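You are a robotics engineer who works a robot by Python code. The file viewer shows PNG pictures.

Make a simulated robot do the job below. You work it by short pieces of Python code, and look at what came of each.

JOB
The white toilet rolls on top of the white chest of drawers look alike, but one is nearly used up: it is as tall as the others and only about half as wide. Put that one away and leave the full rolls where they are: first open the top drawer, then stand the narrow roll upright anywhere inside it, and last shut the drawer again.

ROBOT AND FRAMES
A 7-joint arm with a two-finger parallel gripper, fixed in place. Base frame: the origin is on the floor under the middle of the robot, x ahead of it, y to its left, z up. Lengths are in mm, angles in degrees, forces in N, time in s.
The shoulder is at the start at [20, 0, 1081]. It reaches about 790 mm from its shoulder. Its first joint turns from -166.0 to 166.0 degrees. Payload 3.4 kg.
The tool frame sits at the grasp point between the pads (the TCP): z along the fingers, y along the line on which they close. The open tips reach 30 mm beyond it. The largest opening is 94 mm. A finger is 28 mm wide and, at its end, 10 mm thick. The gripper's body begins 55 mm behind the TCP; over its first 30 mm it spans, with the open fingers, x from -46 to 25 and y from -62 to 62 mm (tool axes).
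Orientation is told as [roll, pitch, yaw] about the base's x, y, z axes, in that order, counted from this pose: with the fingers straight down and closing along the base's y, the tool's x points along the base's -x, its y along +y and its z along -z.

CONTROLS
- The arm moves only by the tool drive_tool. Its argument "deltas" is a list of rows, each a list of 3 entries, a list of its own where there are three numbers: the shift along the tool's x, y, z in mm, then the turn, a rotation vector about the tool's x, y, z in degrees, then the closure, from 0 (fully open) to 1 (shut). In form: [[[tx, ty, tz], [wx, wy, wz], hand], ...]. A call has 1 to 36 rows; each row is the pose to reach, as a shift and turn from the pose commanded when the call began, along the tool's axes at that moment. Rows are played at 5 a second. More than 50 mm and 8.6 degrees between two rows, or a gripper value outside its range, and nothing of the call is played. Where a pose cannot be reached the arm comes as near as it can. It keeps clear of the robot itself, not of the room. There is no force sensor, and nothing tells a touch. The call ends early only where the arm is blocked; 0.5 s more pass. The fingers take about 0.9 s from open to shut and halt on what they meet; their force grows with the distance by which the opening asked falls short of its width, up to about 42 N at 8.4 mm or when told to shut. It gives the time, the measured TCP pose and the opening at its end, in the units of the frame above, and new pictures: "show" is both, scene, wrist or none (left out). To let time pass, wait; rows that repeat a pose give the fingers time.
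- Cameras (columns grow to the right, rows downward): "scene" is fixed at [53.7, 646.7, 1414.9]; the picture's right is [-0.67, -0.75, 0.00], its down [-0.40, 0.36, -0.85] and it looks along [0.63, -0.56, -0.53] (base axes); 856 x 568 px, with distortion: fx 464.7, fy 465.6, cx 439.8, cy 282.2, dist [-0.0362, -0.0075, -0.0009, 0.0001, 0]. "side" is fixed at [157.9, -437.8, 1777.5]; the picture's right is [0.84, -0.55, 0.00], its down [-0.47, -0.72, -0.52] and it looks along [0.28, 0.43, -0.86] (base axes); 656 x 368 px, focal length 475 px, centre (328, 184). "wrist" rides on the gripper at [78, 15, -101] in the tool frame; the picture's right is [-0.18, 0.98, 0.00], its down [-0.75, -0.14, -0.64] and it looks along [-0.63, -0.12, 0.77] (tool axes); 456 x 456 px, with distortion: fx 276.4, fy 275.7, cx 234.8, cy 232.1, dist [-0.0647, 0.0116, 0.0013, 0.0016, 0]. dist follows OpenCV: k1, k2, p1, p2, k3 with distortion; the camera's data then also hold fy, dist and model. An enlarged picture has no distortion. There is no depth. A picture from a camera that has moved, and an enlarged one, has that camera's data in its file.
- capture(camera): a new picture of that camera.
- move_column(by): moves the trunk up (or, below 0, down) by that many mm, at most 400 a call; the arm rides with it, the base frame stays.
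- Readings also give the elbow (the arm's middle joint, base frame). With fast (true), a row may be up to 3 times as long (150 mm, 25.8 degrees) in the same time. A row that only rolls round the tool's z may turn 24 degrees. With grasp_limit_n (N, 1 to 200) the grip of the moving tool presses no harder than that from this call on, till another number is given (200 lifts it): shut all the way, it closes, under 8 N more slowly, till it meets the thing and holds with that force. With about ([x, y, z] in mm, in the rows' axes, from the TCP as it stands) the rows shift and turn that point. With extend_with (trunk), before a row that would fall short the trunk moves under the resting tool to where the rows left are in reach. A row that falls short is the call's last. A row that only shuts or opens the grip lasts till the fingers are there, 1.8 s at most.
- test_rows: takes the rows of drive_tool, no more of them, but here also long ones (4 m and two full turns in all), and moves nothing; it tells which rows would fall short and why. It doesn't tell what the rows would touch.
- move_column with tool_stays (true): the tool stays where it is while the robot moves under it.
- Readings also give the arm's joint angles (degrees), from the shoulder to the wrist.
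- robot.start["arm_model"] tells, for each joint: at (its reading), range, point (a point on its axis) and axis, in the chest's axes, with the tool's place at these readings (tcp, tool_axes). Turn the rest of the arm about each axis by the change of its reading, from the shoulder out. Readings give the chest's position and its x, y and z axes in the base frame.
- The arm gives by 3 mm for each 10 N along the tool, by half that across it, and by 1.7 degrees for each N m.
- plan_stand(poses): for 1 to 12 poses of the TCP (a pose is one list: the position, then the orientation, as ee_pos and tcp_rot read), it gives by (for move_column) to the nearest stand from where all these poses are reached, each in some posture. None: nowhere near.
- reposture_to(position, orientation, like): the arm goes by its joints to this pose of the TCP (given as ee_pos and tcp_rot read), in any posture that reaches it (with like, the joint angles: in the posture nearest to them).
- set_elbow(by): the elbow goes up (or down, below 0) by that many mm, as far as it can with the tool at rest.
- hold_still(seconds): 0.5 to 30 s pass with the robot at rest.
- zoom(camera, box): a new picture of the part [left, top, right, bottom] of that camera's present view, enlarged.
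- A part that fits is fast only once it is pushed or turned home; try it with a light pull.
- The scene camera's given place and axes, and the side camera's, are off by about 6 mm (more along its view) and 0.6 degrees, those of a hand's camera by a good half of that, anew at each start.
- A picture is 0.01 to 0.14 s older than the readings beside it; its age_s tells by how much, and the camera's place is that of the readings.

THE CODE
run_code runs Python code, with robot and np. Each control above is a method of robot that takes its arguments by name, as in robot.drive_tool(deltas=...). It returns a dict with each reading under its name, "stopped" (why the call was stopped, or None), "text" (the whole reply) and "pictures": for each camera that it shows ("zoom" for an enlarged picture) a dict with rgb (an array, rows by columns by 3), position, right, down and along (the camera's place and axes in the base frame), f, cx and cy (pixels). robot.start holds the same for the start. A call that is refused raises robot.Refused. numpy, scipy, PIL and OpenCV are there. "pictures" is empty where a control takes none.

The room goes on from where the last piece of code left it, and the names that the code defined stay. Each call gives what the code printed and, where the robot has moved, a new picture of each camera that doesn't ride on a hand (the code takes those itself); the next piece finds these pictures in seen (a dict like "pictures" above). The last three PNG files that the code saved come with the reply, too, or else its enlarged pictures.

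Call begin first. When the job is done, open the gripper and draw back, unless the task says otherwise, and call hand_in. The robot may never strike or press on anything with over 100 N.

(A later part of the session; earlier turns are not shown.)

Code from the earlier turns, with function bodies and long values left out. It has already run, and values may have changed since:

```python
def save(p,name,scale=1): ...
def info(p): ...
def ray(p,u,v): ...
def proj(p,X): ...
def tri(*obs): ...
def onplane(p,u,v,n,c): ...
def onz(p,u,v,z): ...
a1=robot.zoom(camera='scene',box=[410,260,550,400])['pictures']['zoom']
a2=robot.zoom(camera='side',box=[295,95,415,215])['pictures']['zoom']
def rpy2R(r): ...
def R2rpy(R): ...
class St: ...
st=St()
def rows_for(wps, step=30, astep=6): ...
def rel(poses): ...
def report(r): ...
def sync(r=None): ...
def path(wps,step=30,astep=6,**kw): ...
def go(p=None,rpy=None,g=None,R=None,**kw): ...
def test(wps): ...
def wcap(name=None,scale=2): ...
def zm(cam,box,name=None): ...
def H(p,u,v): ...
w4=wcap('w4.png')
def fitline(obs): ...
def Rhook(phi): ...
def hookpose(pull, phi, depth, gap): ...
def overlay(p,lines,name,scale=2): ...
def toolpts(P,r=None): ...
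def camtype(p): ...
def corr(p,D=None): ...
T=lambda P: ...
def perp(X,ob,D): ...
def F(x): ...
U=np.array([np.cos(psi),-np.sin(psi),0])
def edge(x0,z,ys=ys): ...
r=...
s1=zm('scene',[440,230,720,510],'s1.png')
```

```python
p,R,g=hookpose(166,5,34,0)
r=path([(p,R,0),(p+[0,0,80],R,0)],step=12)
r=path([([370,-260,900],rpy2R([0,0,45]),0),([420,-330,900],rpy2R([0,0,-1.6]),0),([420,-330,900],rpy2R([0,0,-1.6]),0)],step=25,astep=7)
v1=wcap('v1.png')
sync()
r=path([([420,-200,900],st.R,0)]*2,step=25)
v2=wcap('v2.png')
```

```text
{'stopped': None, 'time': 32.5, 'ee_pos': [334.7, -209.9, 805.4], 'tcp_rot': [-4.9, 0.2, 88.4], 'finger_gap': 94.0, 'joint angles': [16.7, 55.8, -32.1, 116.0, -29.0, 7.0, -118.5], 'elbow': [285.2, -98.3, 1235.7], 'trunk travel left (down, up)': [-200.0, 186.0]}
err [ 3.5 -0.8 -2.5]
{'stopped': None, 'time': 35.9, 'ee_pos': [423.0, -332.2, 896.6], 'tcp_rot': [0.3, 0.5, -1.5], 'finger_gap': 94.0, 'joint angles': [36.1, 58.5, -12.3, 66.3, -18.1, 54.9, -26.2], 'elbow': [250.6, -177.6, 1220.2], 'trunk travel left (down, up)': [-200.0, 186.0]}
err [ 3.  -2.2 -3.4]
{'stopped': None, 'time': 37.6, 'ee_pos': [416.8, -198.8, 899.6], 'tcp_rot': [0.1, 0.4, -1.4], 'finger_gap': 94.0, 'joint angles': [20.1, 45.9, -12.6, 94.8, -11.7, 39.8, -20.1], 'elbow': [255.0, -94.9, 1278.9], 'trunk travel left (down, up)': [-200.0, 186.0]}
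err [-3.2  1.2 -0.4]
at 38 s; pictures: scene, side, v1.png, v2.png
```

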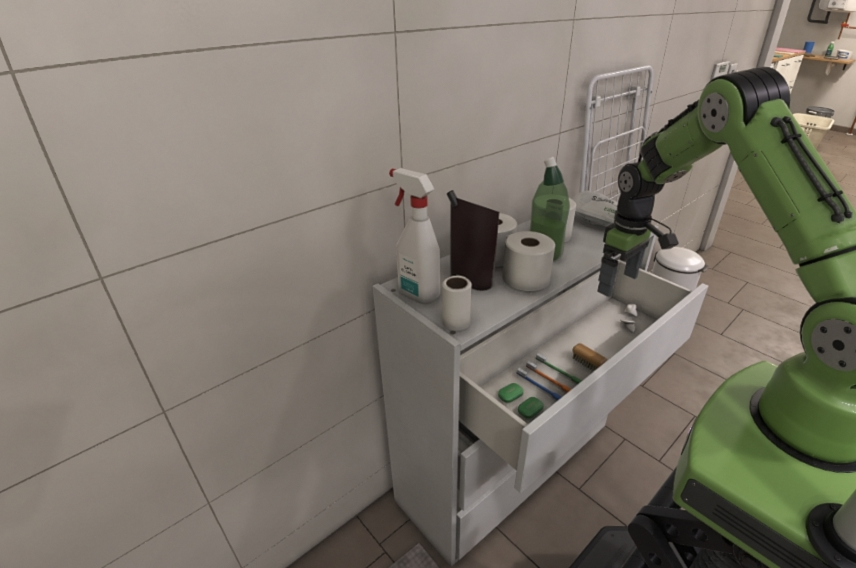

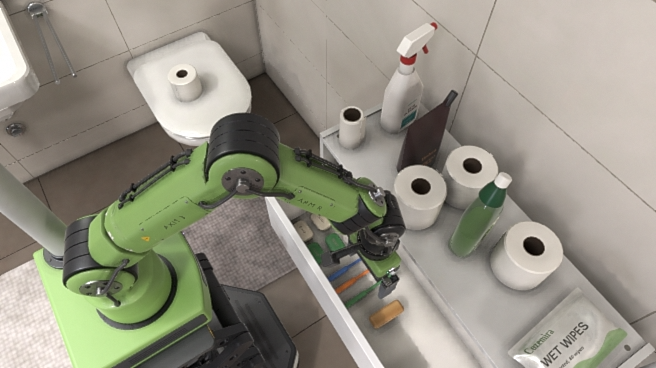

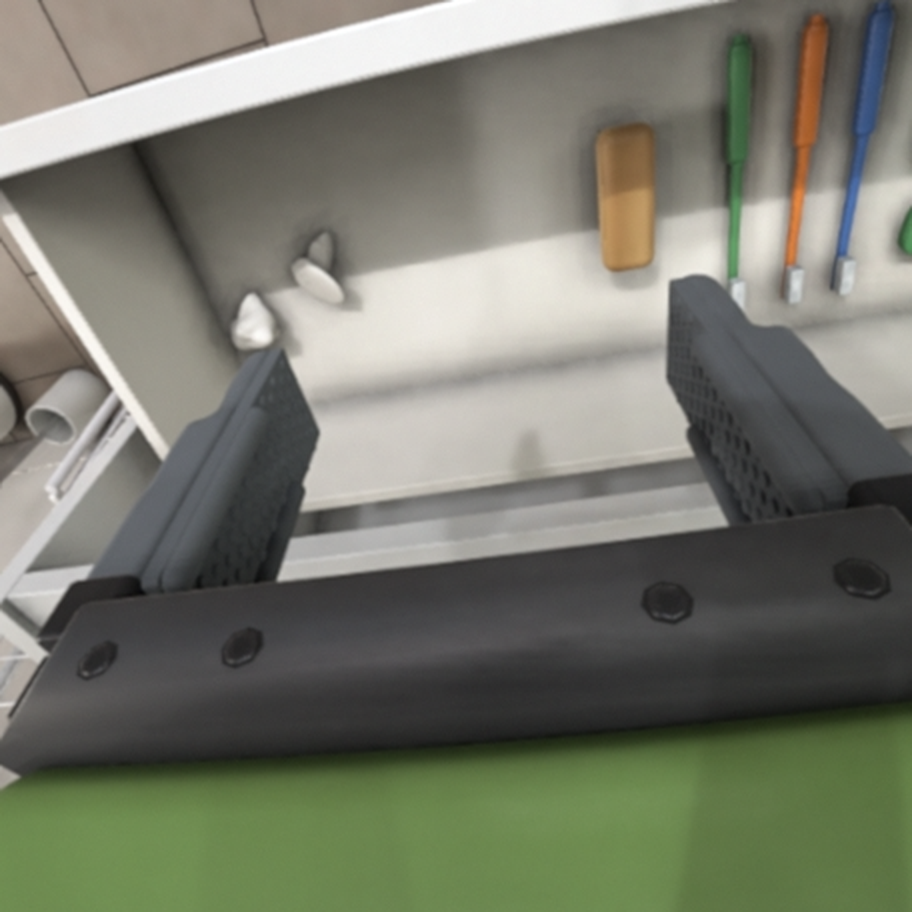

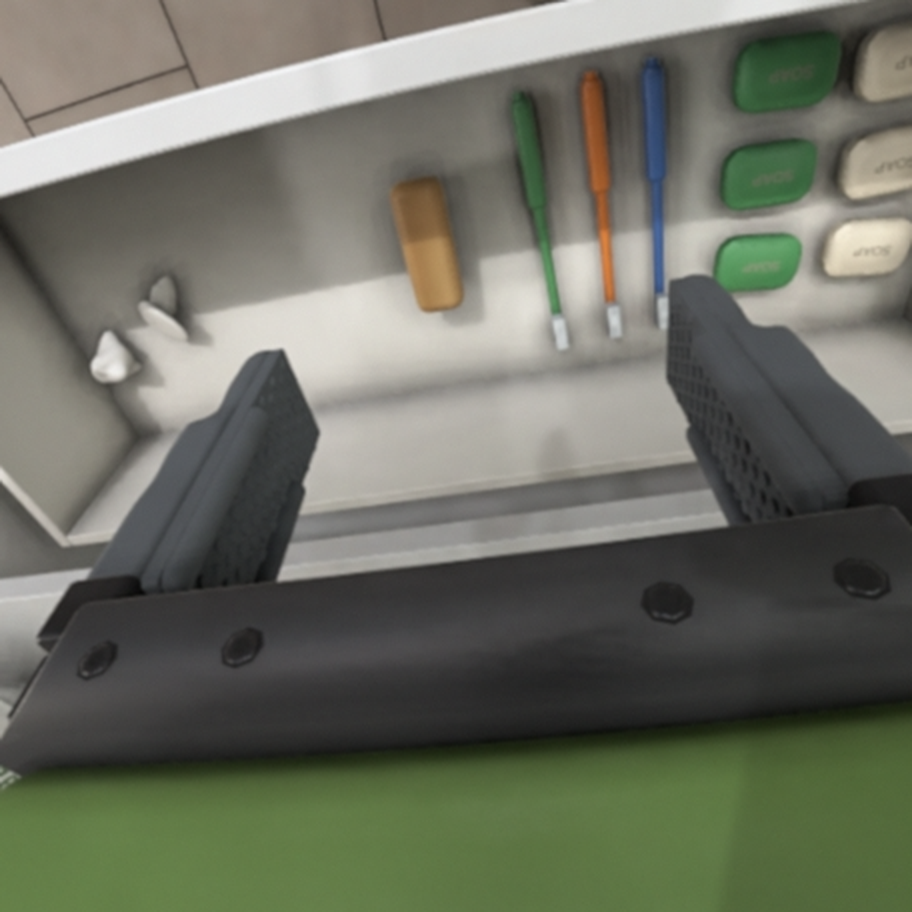

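```python
def ctri(*obs): return tri(*[(corr(p),u,v) for p,u,v in obs])
def conz(p,u,v,z): return onz(corr(p),u,v,z)
print('rear floor corner',ctri(H(v2,137,436),(s1,486,134)))
print('rear top corner',ctri(H(v2,67,543),(s1,500,62)))
print('orange head',ctri(H(v1,793,285),H(v2,614,321),(s1,323,269)))
print('green handle end',ctri(H(v1,741,37),H(v2,521,94)))
print('blue head',ctri(H(v1,845,276),(s1,304,283)))
print('paper',ctri(H(v1,318,281),H(v2,163,320)))
print('brush',ctri(H(v1,628,268),H(v2,441,310)),ctri(H(v1,624,126),H(v2,417,181)))
for z in (575,580,585,590):
    print(z,'front floor corner',conz(*H(v1,133,145),z),'side',conz(*H(v1,200,275),z),conz(*H(v2,40,270),z),conz(*H(v2,137,436),z),'w4',conz(*H(w4,362,372),z))
print('front panel rear top edge',[conz(*H(v2,u,v),736) for u,v in [(1,196),(450,84),(850,2)]])
S1=seen['scene']
```

```text
rear floor corner (array([ 577.8, -554.6,  590.6]), [1.4, 1.4])
rear top corner (array([ 583.6, -554.2,  719.1]), [0.3, 0.3])
orange head (array([ 552.8, -116. ,  597.9]), [0.7, 0.6, 1.2])
green handle end (array([ 388.8, -162.5,  590.1]), [0.1, 0.1])
blue head (array([553. , -78. , 598.3]), [0.9, 0.9])
paper (array([ 474.9, -458.6,  600.3]), [0.7, 0.7])
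brush (array([ 506.5, -241.7,  619.1]), [0.2, 0.2]) (array([ 421.1, -237.2,  606.6]), [0.3, 0.3])
575 front floor corner [ 362.9 -556.8  575. ] side [ 457.6 -556.2  575. ] [ 419.6 -551.5  575. ] [ 585.  -568.4  575. ] w4 [ 780.8 -565.8  575. ]
580 front floor corner [ 362.8 -553.9  580. ] side [ 456.4 -553.4  580. ] [ 418.7 -547.2  580. ] [ 582.2 -563.9  580. ] w4 [ 774.1 -563.3  580. ]
585 front floor corner [ 362.7 -551.1  585. ] side [ 455.1 -550.5  585. ] [ 417.9 -542.8  585. ] [ 579.4 -559.3  585. ] w4 [ 767.3 -560.9  585. ]
590 front floor corner [ 362.6 -548.2  590. ] side [ 453.9 -547.7  590. ] [ 417.  -538.5  590. ] [ 576.6 -554.8  590. ] w4 [ 760.6 -558.4  590. ]
front panel rear top edge [array([ 357.9, -406.4,  736. ]), array([ 364.8, -197.7,  736. ]), array([367.7, -45.2, 736. ])]
at 38 s; pictures: none, as the robot has not moved
```

```python
sync()
Rg=rpy2R([0,0,-1.6])
r=path([([420,-100,1020],Rg,0),([480,110,1060],Rg,0),([520,114,1060],Rg,0),([520,114,1060],Rg,0)],step=30)
g1=wcap('g1.png')
n1=zm('scene',[370,150,530,350],'n1.png')
n2=zm('side',[320,10,500,190],'n2.png')
```

```text
{'stopped': None, 'time': 42.0, 'ee_pos': [520.7, 111.7, 1062.5], 'tcp_rot': [0.1, -0.3, -1.5], 'finger_gap': 94.0, 'joint angles': [-12.6, 44.9, 1.0, 56.1, 3.3, 78.7, 11.6], 'elbow': [268.3, 56.0, 1284.2], 'trunk travel left (down, up)': [-200.0, 186.0]}
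err [ 0.7 -2.3  2.5]
at 42 s; pictures: scene, side, g1.png, n1.png, n2.png
```

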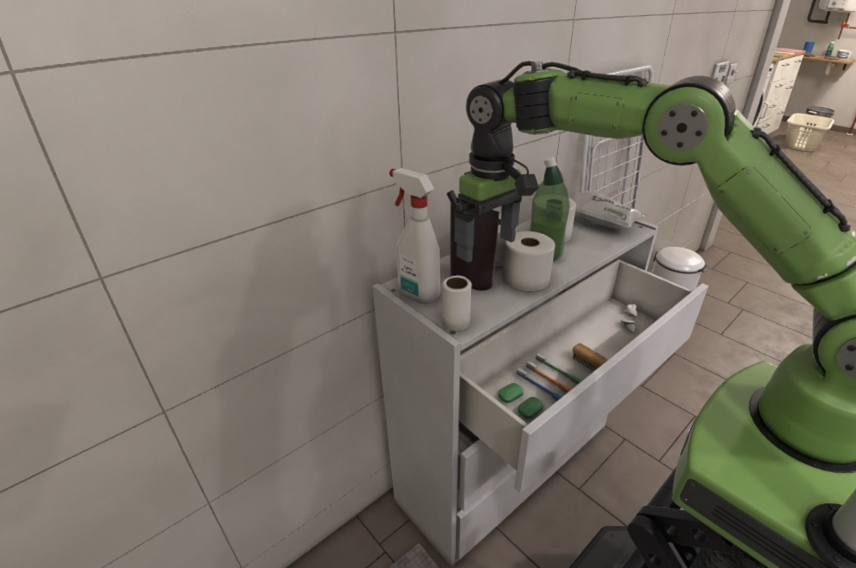

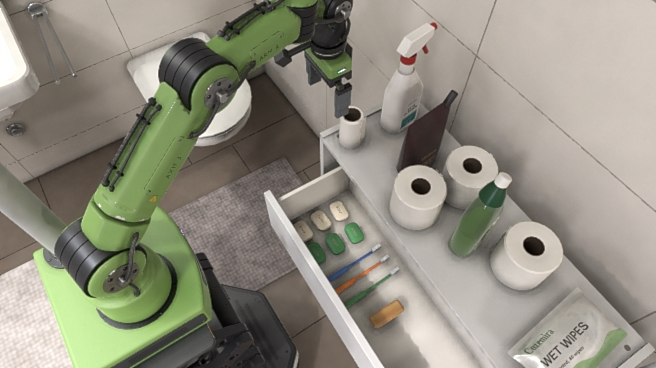

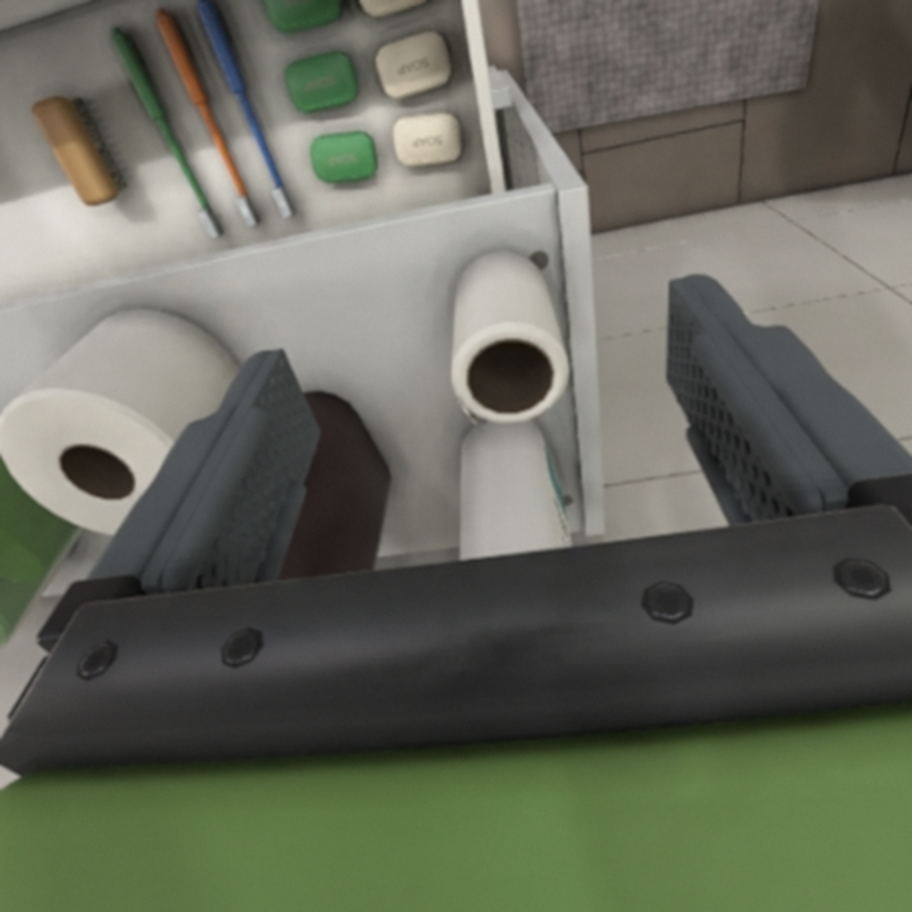

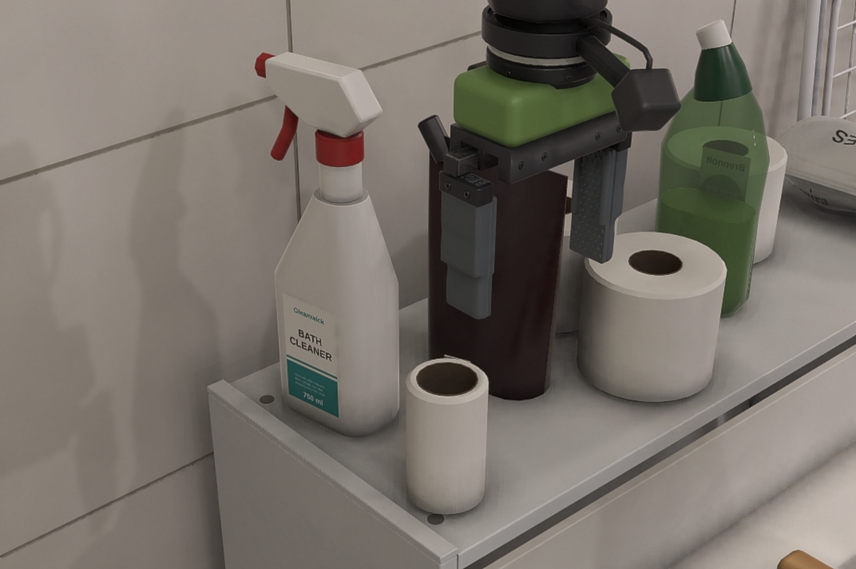

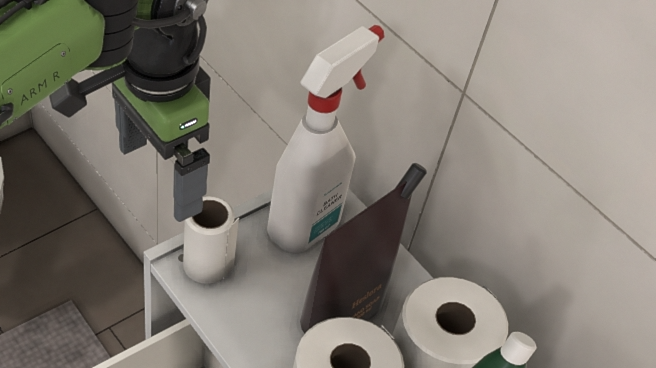

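```python
print('roll',ctri(H(g1,510,375),(a1,333,93),(a2,319,60)), conz(*H(g1,510,375),927.5))
ring=np.array([conz(*H(g1,u,v),926) for u,v in [(452,376),(568,369),(510,322),(510,422)]]); print(ring, ring.mean(0))
print('roll base',conz(*H(g1,498,251),832))
print('spray rear',ctri((n1,372,115),(n2,308,88)))
print('spray nozzle',ctri((n1,262,64),(n2,377,32)))
print('pouch top near',ctri((n1,566,175),(n2,326,238)),'spout',ctri((n1,428,122),(n2,419,168)))
print('screw',conz(*H(g1,539,260),831.7))
test([([592,114.7,1010],Rg,0),([592,114.7,912],Rg,0)])
```

```text
roll (array([591.6, 115.6, 927.7]), [1.6, 0.6, 1.1]) [590.  116.1 927.5]
[[585.5  88.7 926. ]
 [593.4 143.5 926. ]
 [563.7 120.7 926. ]
 [618.3 111.3 926. ]] [590.225 116.05  926.   ]
roll base [563.6 119.  832. ]
spray rear (array([ 690. ,   93.5, 1081.2]), [0.5, 0.5])
spray nozzle (array([ 789.7,  108.6, 1094. ]), [0.9, 0.9])
pouch top near (array([ 623.7,  -32.7, 1020.8]), [1.2, 1.2]) spout (array([ 754. ,  -18.6, 1027.4]), [0.2, 0.2])
screw [574.  141.6 831.7]
would fall short: row 1, 2 (row 1: the arm is stretched; short by 23.0 mm and 0.0 degrees; another posture of the arm reaches the last pose; with extend_with the robot looks for a place from which the rows are in reach)
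at 42 s; pictures: scene, side
```

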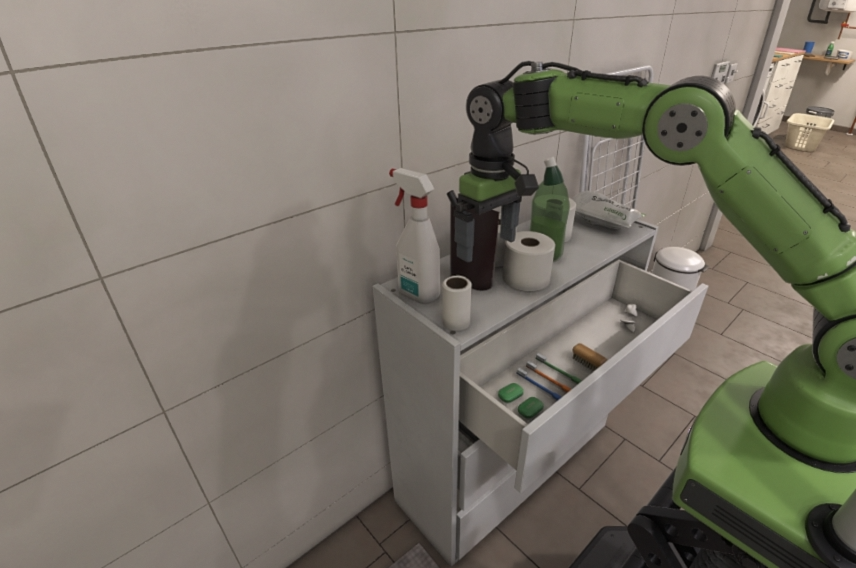

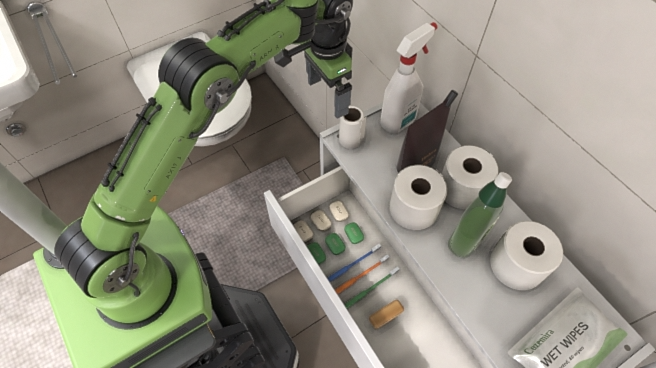

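```python
for z in (975,960,940,915):
    print(z,end=' '); test([([540,115.5,1000],Rg,0),([560,115.5,z],Rg,0),([591,115.5,z],Rg,0),([591,115.5,912],Rg,0)])
print(robot.plan_stand(poses=[[591,115.5,912,0,0,-1.6],[591,115.5,975,0,0,-1.6]])['text'])
print(robot.plan_stand(poses=[[452,-345,670,0,0,-1.6],[452,-345,900,0,0,-1.6]])['text'])
test([([450,100,970],Rg,0),([440,-100,900],Rg,0),([452,-345,850],Rg,0),([452,-345,750],Rg,0),([452,-345,665],Rg,0)])
```

```text
975 would fall short: row 3 (row 3: the arm is stretched; short by 8.0 mm and 0.0 degrees; another posture of the arm reaches the last pose; with extend_with the robot looks for a place from which the rows are in reach)
960 would fall short: row 3 (row 3: the arm is stretched; short by 5.0 mm and 0.0 degrees; another posture of the arm reaches the last pose; with extend_with the robot looks for a place from which the rows are in reach)
940 every row is in reach
915 every row is in reach
by: None
by: None
would fall short: row 5 (row 5: the arm is stretched; short by 16.0 mm and 0.0 degrees; the last pose is in reach with the trunk moved by -50.0 mm; with extend_with the robot looks for a place from which the rows are in reach)
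at 42 s; pictures: scene, side
```

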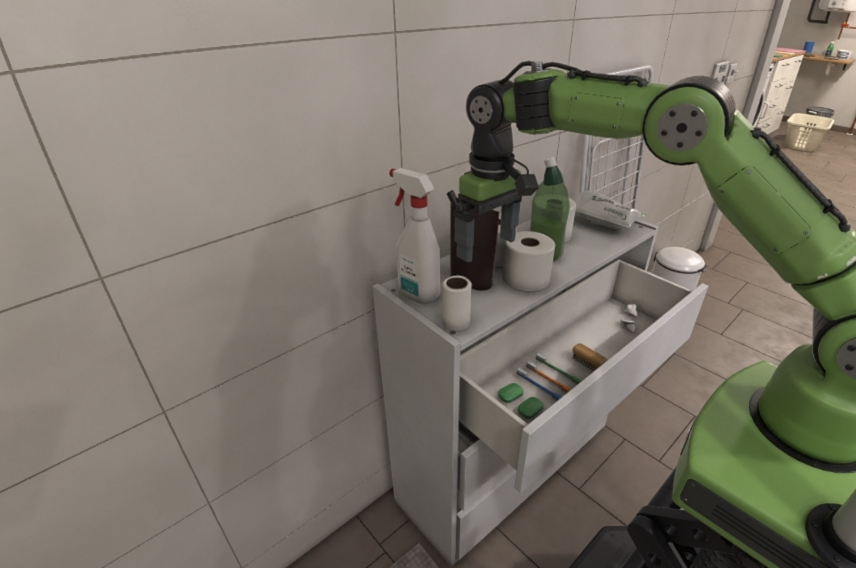

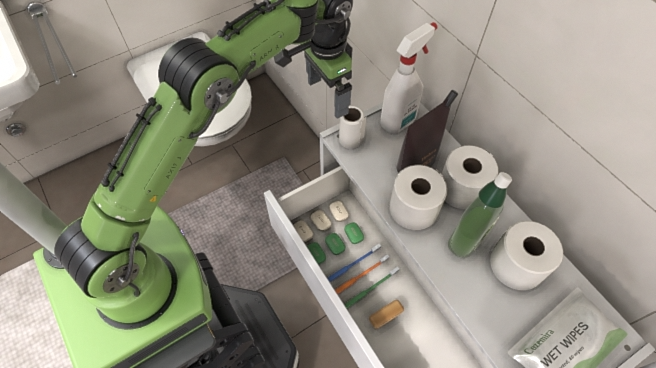

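```python
Rp=rpy2R([0,-5,-1.6])
sync()
test([([560,115.5,1010],Rp,0),([586,115.5,975],Rp,0),([591,115.5,914],Rp,0)])
r=path([([560,115.5,1010],Rp,0),([586,115.5,975],Rp,0),([586,115.5,975],Rp,0),([586,115.5,975],Rp,0)],step=15)
g2=wcap('g2.png')
n1=zm('scene',[370,150,530,350],'n1.png')
```

```text
every row is in reach
{'stopped': None, 'time': 44.1, 'ee_pos': [586.2, 118.6, 974.3], 'tcp_rot': [-0.3, -4.7, -1.8], 'finger_gap': 94.0, 'joint angles': [-12.8, 62.0, -0.5, 40.2, 2.9, 73.2, 11.4], 'elbow': [311.2, 65.0, 1204.0], 'trunk travel left (down, up)': [-200.0, 186.0]}
err [ 0.2  3.1 -0.7]
at 44 s; pictures: scene, side, g2.png, n1.png
```

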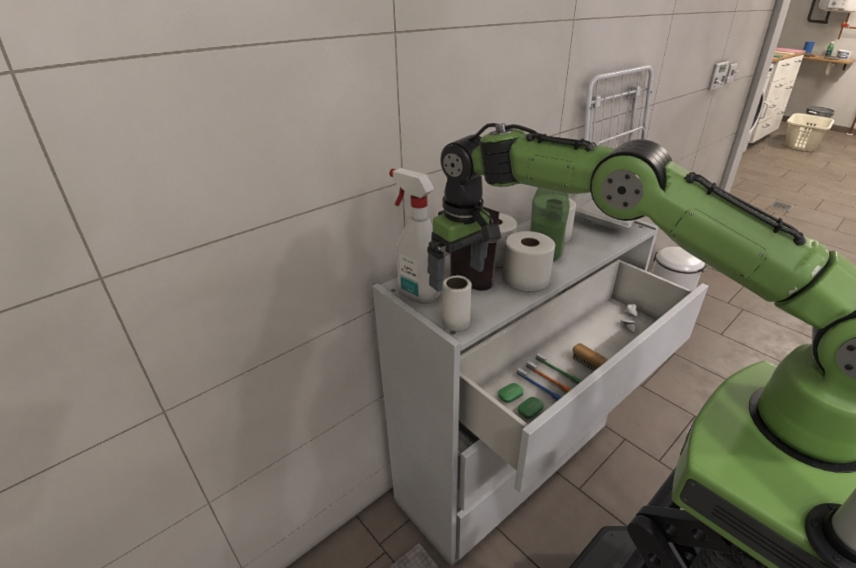

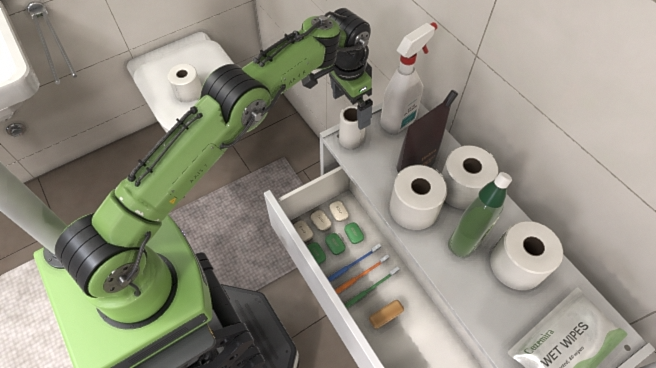

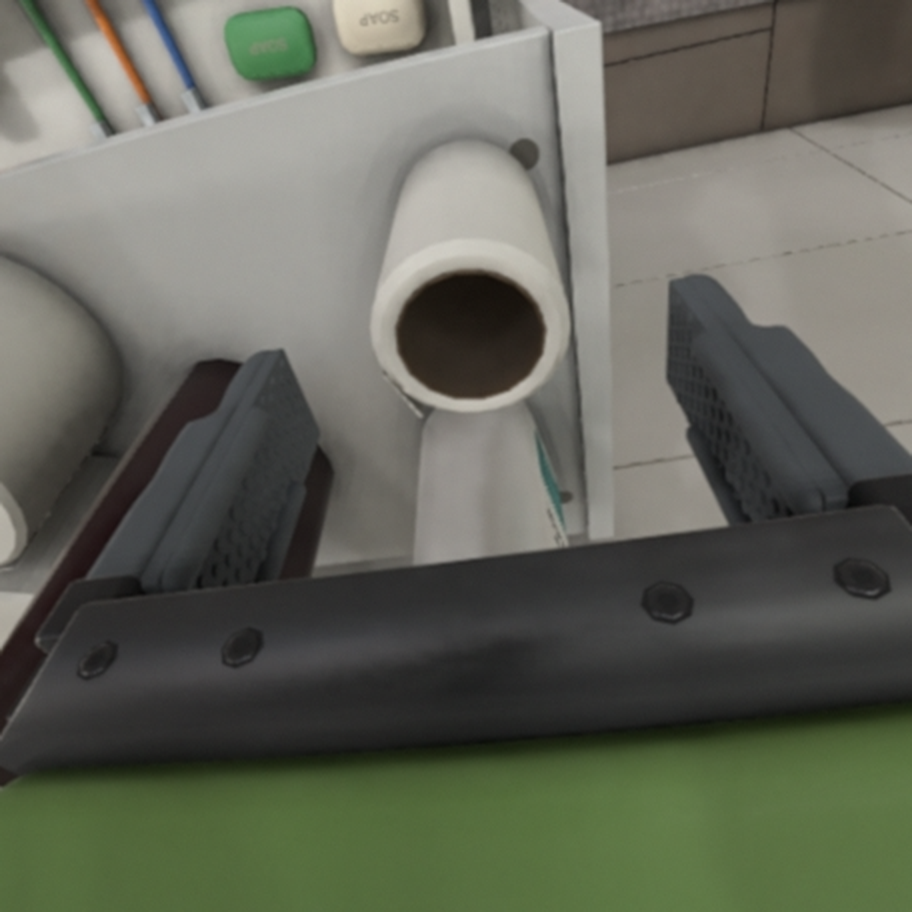

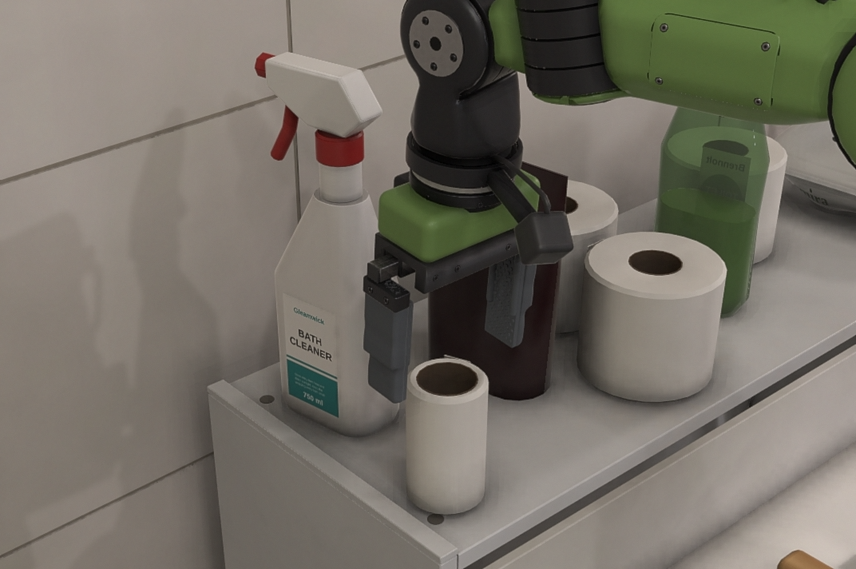

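```python
ring=np.array([conz(*H(g2,u,v),927.5) for u,v in [(396,336),(547,330),(471,270),(471,399)]]); c=ring.mean(0); print(ring,c)
print(ctri(H(g1,510,375),H(g2,471,337)))
sync()
tgt=np.array([c[0],c[1],913.])
r=path([(tgt+[-2,0,25],Rp,0),(tgt,Rp,0),(tgt,Rp,0),(tgt,Rp,0)],step=10)
g3=wcap('g3.png')
n1=zm('scene',[370,200,530,360],'n1.png')
```

```text
[[585.7  94.7 927.5]
 [593.2 136.2 927.5]
 [571.3 119.4 927.5]
 [612.3 110.4 927.5]] [590.625 115.175 927.5  ]
(array([582.7, 116.6, 940.1]), [0.3, 0.3])
{'stopped': None, 'time': 45.9, 'ee_pos': [591.5, 114.7, 914.0], 'tcp_rot': [0.2, -4.8, -1.8], 'finger_gap': 94.0, 'joint angles': [-11.9, 67.0, 0.1, 42.6, 2.7, 65.4, 11.2], 'elbow': [324.6, 62.9, 1175.3], 'trunk travel left (down, up)': [-200.0, 186.0]}
err [ 0.9 -0.5  1. ]
at 46 s; pictures: scene, side, g3.png, n1.png
```

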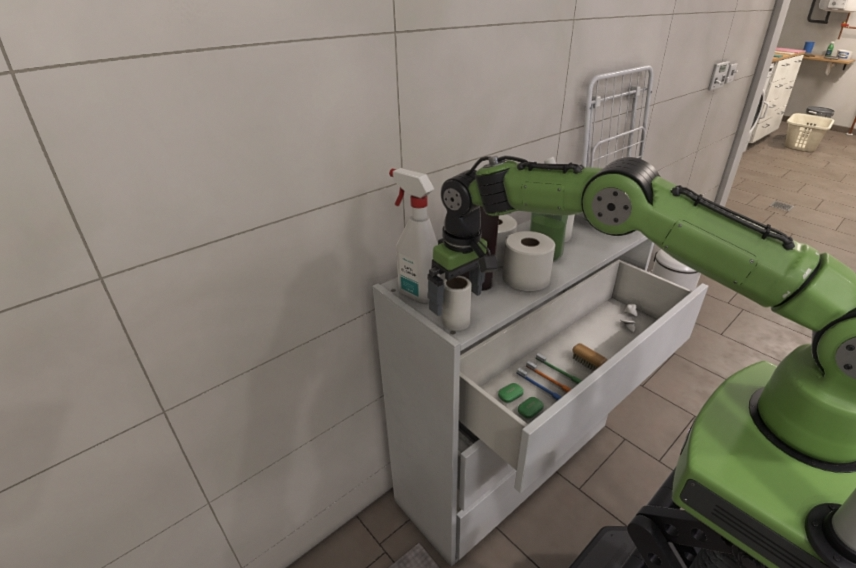

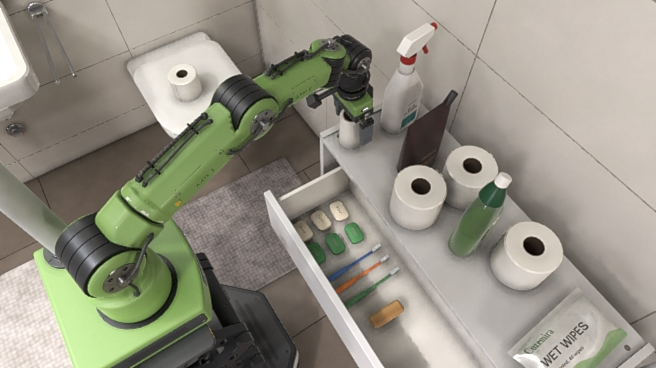

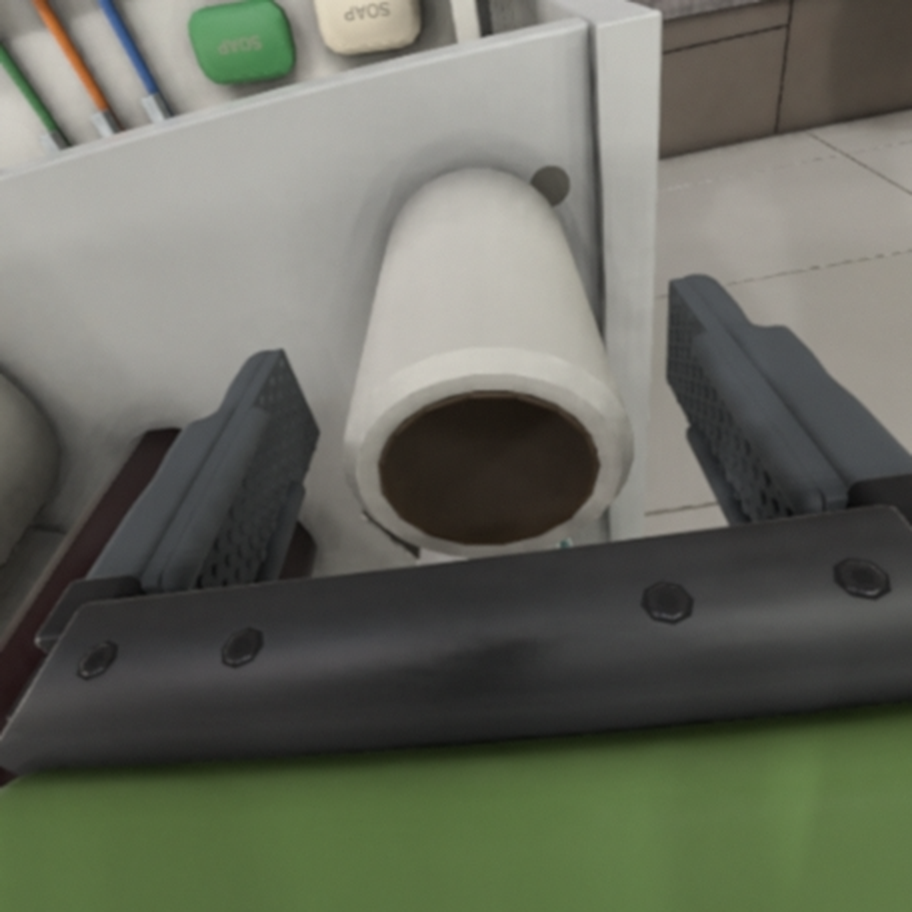

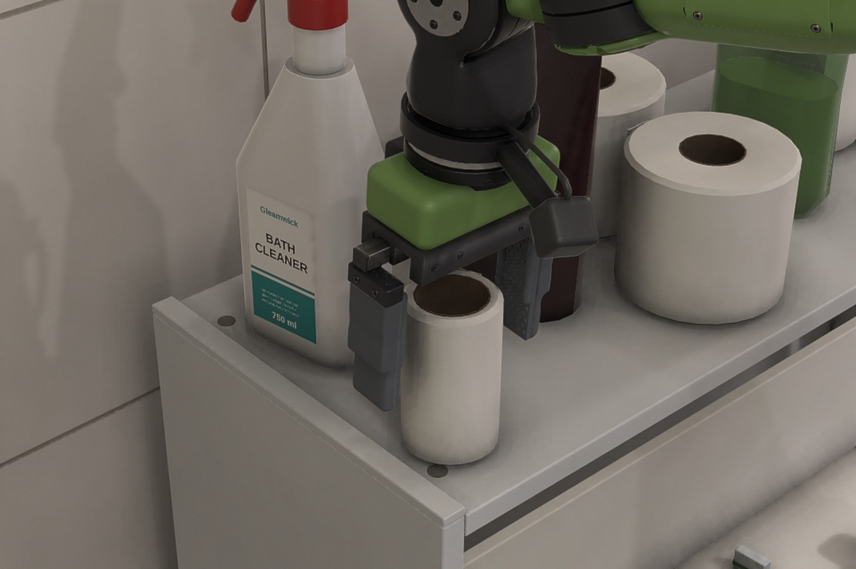

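```python
ring=np.array([conz(*H(g3,u,v),927.5) for u,v in [(378,467),(600,463),(489,390),(489,544)]]); print(ring.mean(0))
r=path([(st.p,st.R,1.0)]*6,grasp_limit_n=12)
rgrasp=r; pgrasp=st.p.copy()
g4=wcap('g4.png')
if 45<r['finger_gap']<62:
    r=path([(st.p+[-3,0,35],st.R,1.0)]*2,step=8)
g5=wcap('g5.png')
n1=zm('scene',[370,200,530,360],'n1.png')
```

```text
[588.925 115.925 927.5  ]
{'stopped': None, 'time': 50.3, 'ee_pos': [591.6, 114.9, 913.9], 'tcp_rot': [0.0, -5.0, -1.5], 'finger_gap': 48.5, 'joint angles': [-12.0, 67.0, -0.1, 42.7, 2.7, 65.3, 11.0], 'elbow': [324.6, 62.9, 1175.3], 'trunk travel left (down, up)': [-200.0, 186.0]}
err [ 1.  -0.3  0.9]
{'stopped': None, 'time': 52.0, 'ee_pos': [586.6, 115.2, 948.0], 'tcp_rot': [0.0, -5.0, -1.5], 'finger_gap': 48.5, 'joint angles': [-12.1, 62.8, -0.2, 44.0, 2.8, 68.1, 10.9], 'elbow': [313.8, 63.6, 1196.4], 'trunk travel left (down, up)': [-200.0, 186.0]}
err [-1.  0.  0.]
at 52 s; pictures: scene, side, g4.png, g5.png, n1.png
```

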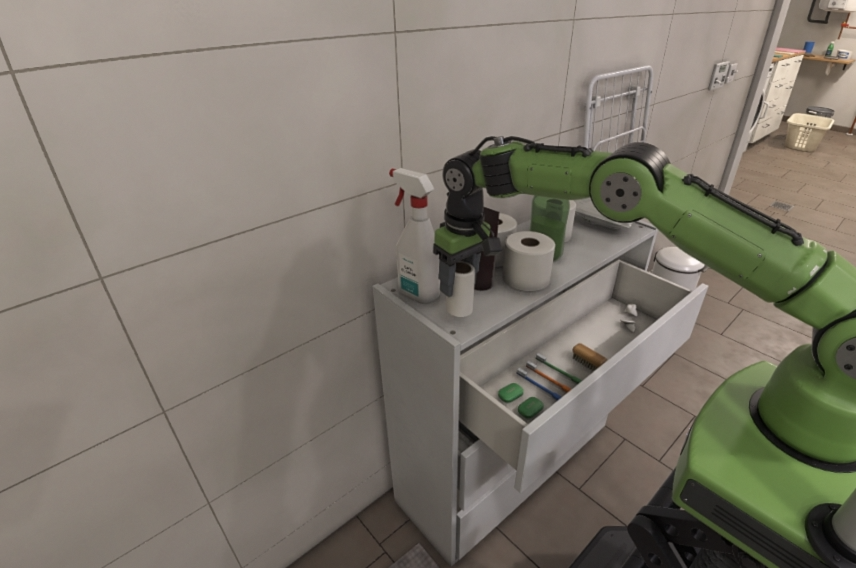

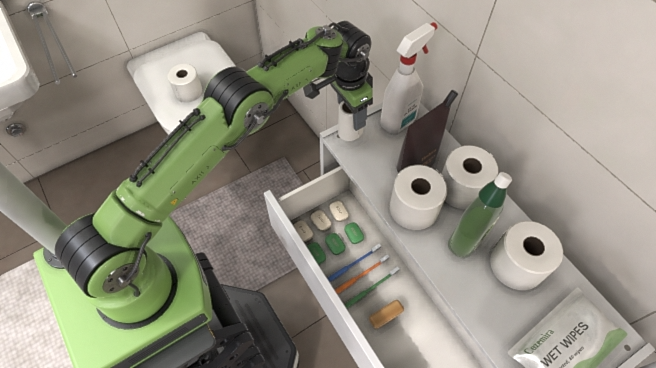

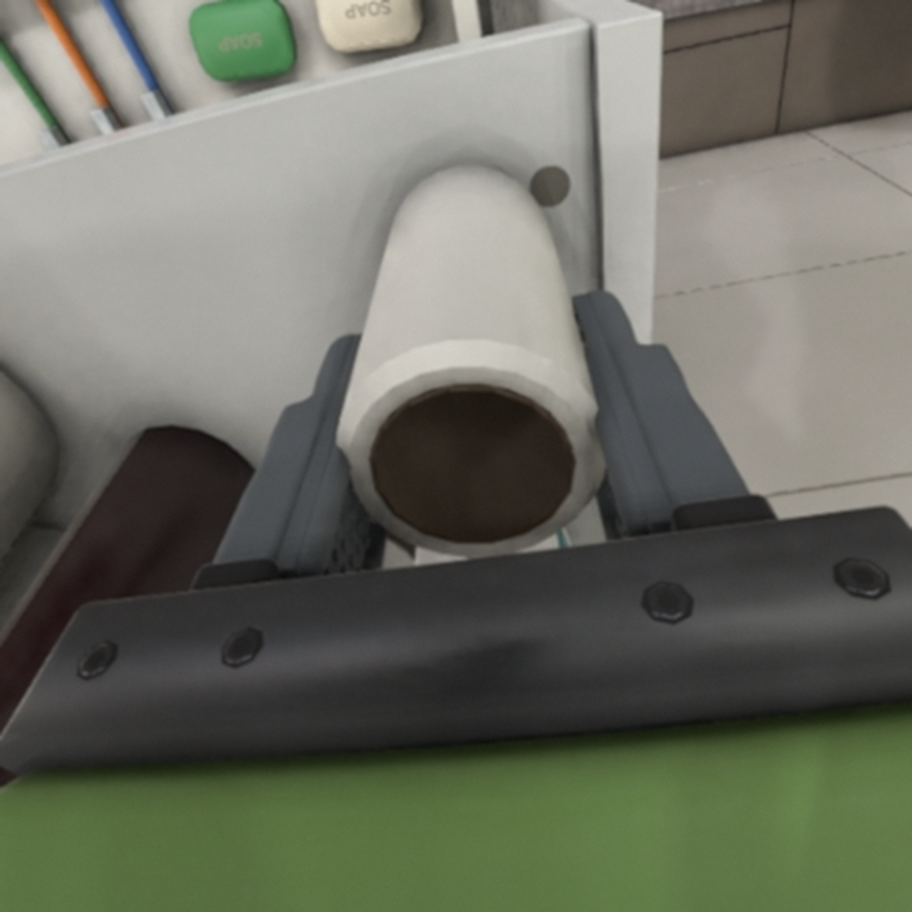

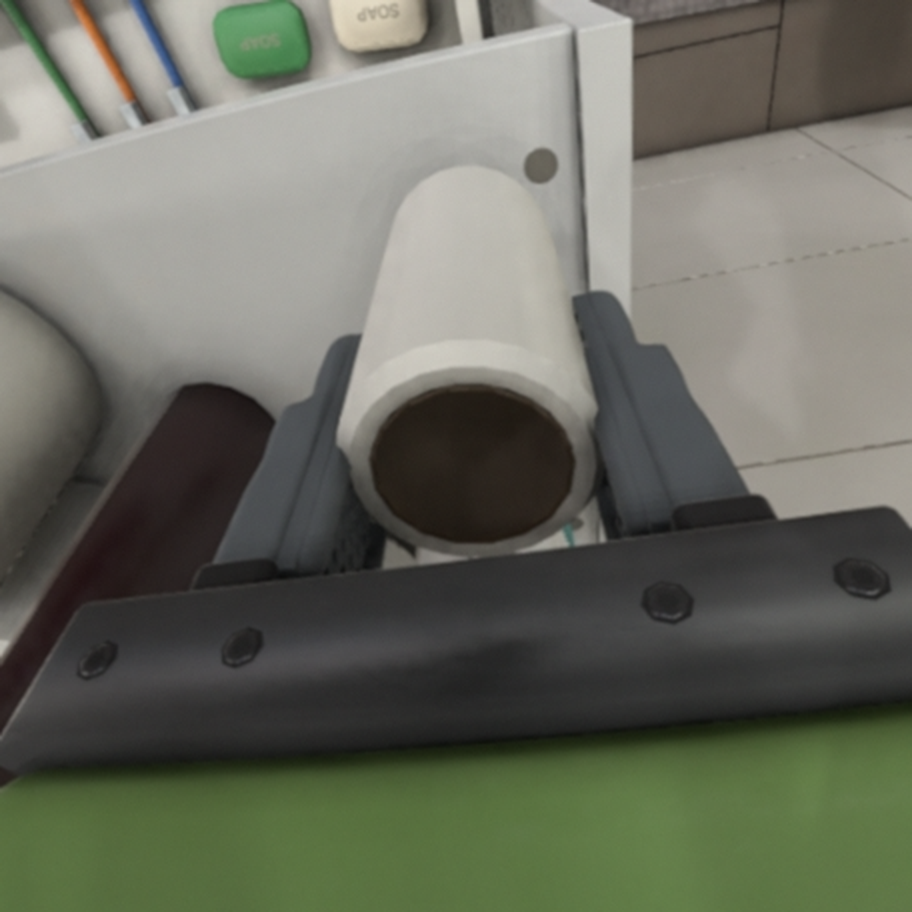

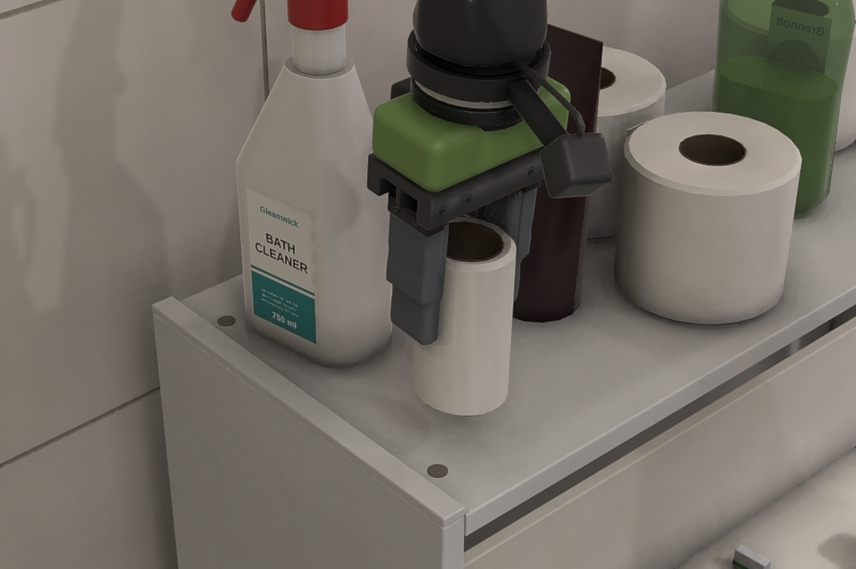

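```python
Rq=rpy2R([0,-5,-25])
r=path([([440,115,950],Rp,1),([430,-100,930],rpy2R([0,-5,-12]),1),([440,-345,900],Rq,1),([440,-345,900],Rq,1)],step=22)
test([([452,-345,800],Rq,1),([452,-345,700],Rq,1),([452,-345,664],Rq,1)])
h1=wcap('h1.png')
```

```text
{'stopped': None, 'time': 59.0, 'ee_pos': [441.7, -346.4, 897.4], 'tcp_rot': [0.0, -5.3, -25.0], 'finger_gap': 47.7, 'joint angles': [37.3, 59.5, -10.2, 64.0, -16.4, 50.5, -3.8], 'elbow': [254.1, -185.0, 1214.1], 'trunk travel left (down, up)': [-200.0, 186.0]}
err [ 1.7 -1.4 -2.6]
every row is in reach
at 59 s; pictures: scene, side, h1.png
```

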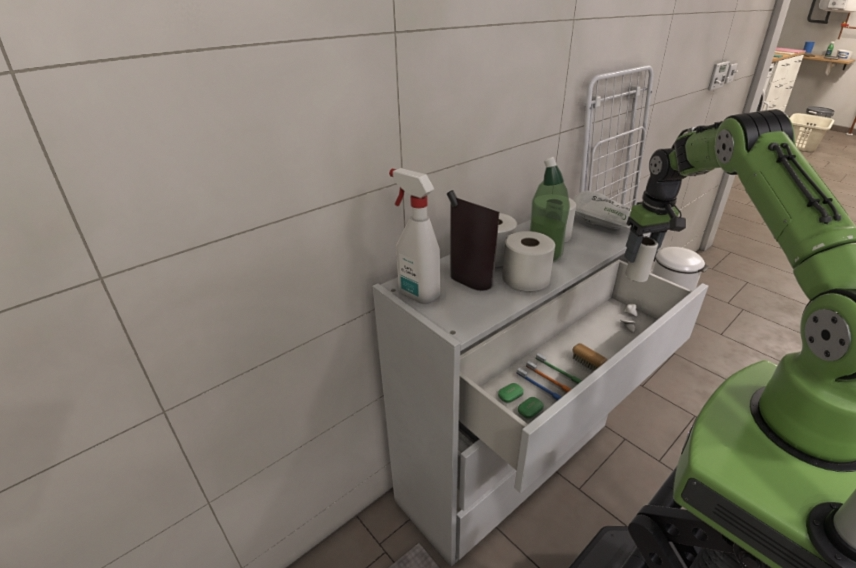

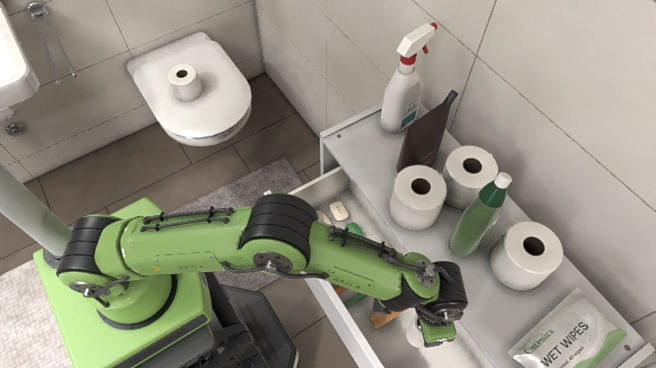

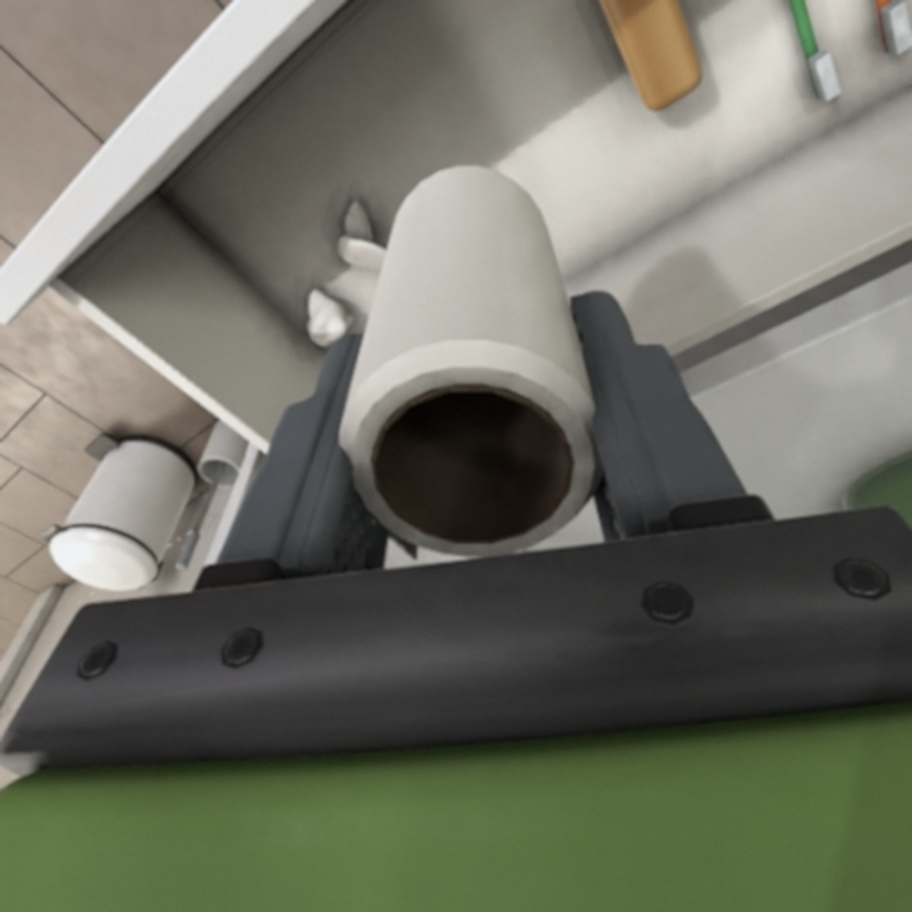

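```python
r=robot.move_column(by=-50); st.last=r; report(r); sync()
r=path([([448,-342,800],Rq,1),([448,-342,700],Rq,1),([448,-342,700],Rq,1),([448,-342,700],Rq,1)],step=12)
h2=wcap('h2.png')
m1=zm('scene',[550,220,710,380],'m1.png')
m2=zm('side',[360,268,500,368],'m2.png')
```

```text
{'stopped': None, 'time': 60.2, 'ee_pos': [441.9, -346.6, 849.0], 'tcp_rot': [0.2, -5.1, -24.9], 'finger_gap': 47.7, 'joint angles': [37.5, 59.5, -9.7, 64.0, -15.8, 50.7, -4.3], 'elbow': [250.5, -181.3, 1166.7], 'trunk travel left (down, up)': [-150.0, 236.0]}
{'stopped': None, 'time': 63.5, 'ee_pos': [449.3, -342.1, 698.3], 'tcp_rot': [0.2, -5.1, -24.9], 'finger_gap': 47.7, 'joint angles': [37.2, 79.1, -8.8, 55.3, -13.0, 39.9, -4.7], 'elbow': [273.4, -199.5, 1061.2], 'trunk travel left (down, up)': [-150.0, 236.0]}
err [ 1.3 -0.1 -1.7]
at 64 s; pictures: scene, side, h2.png, m1.png, m2.png
```

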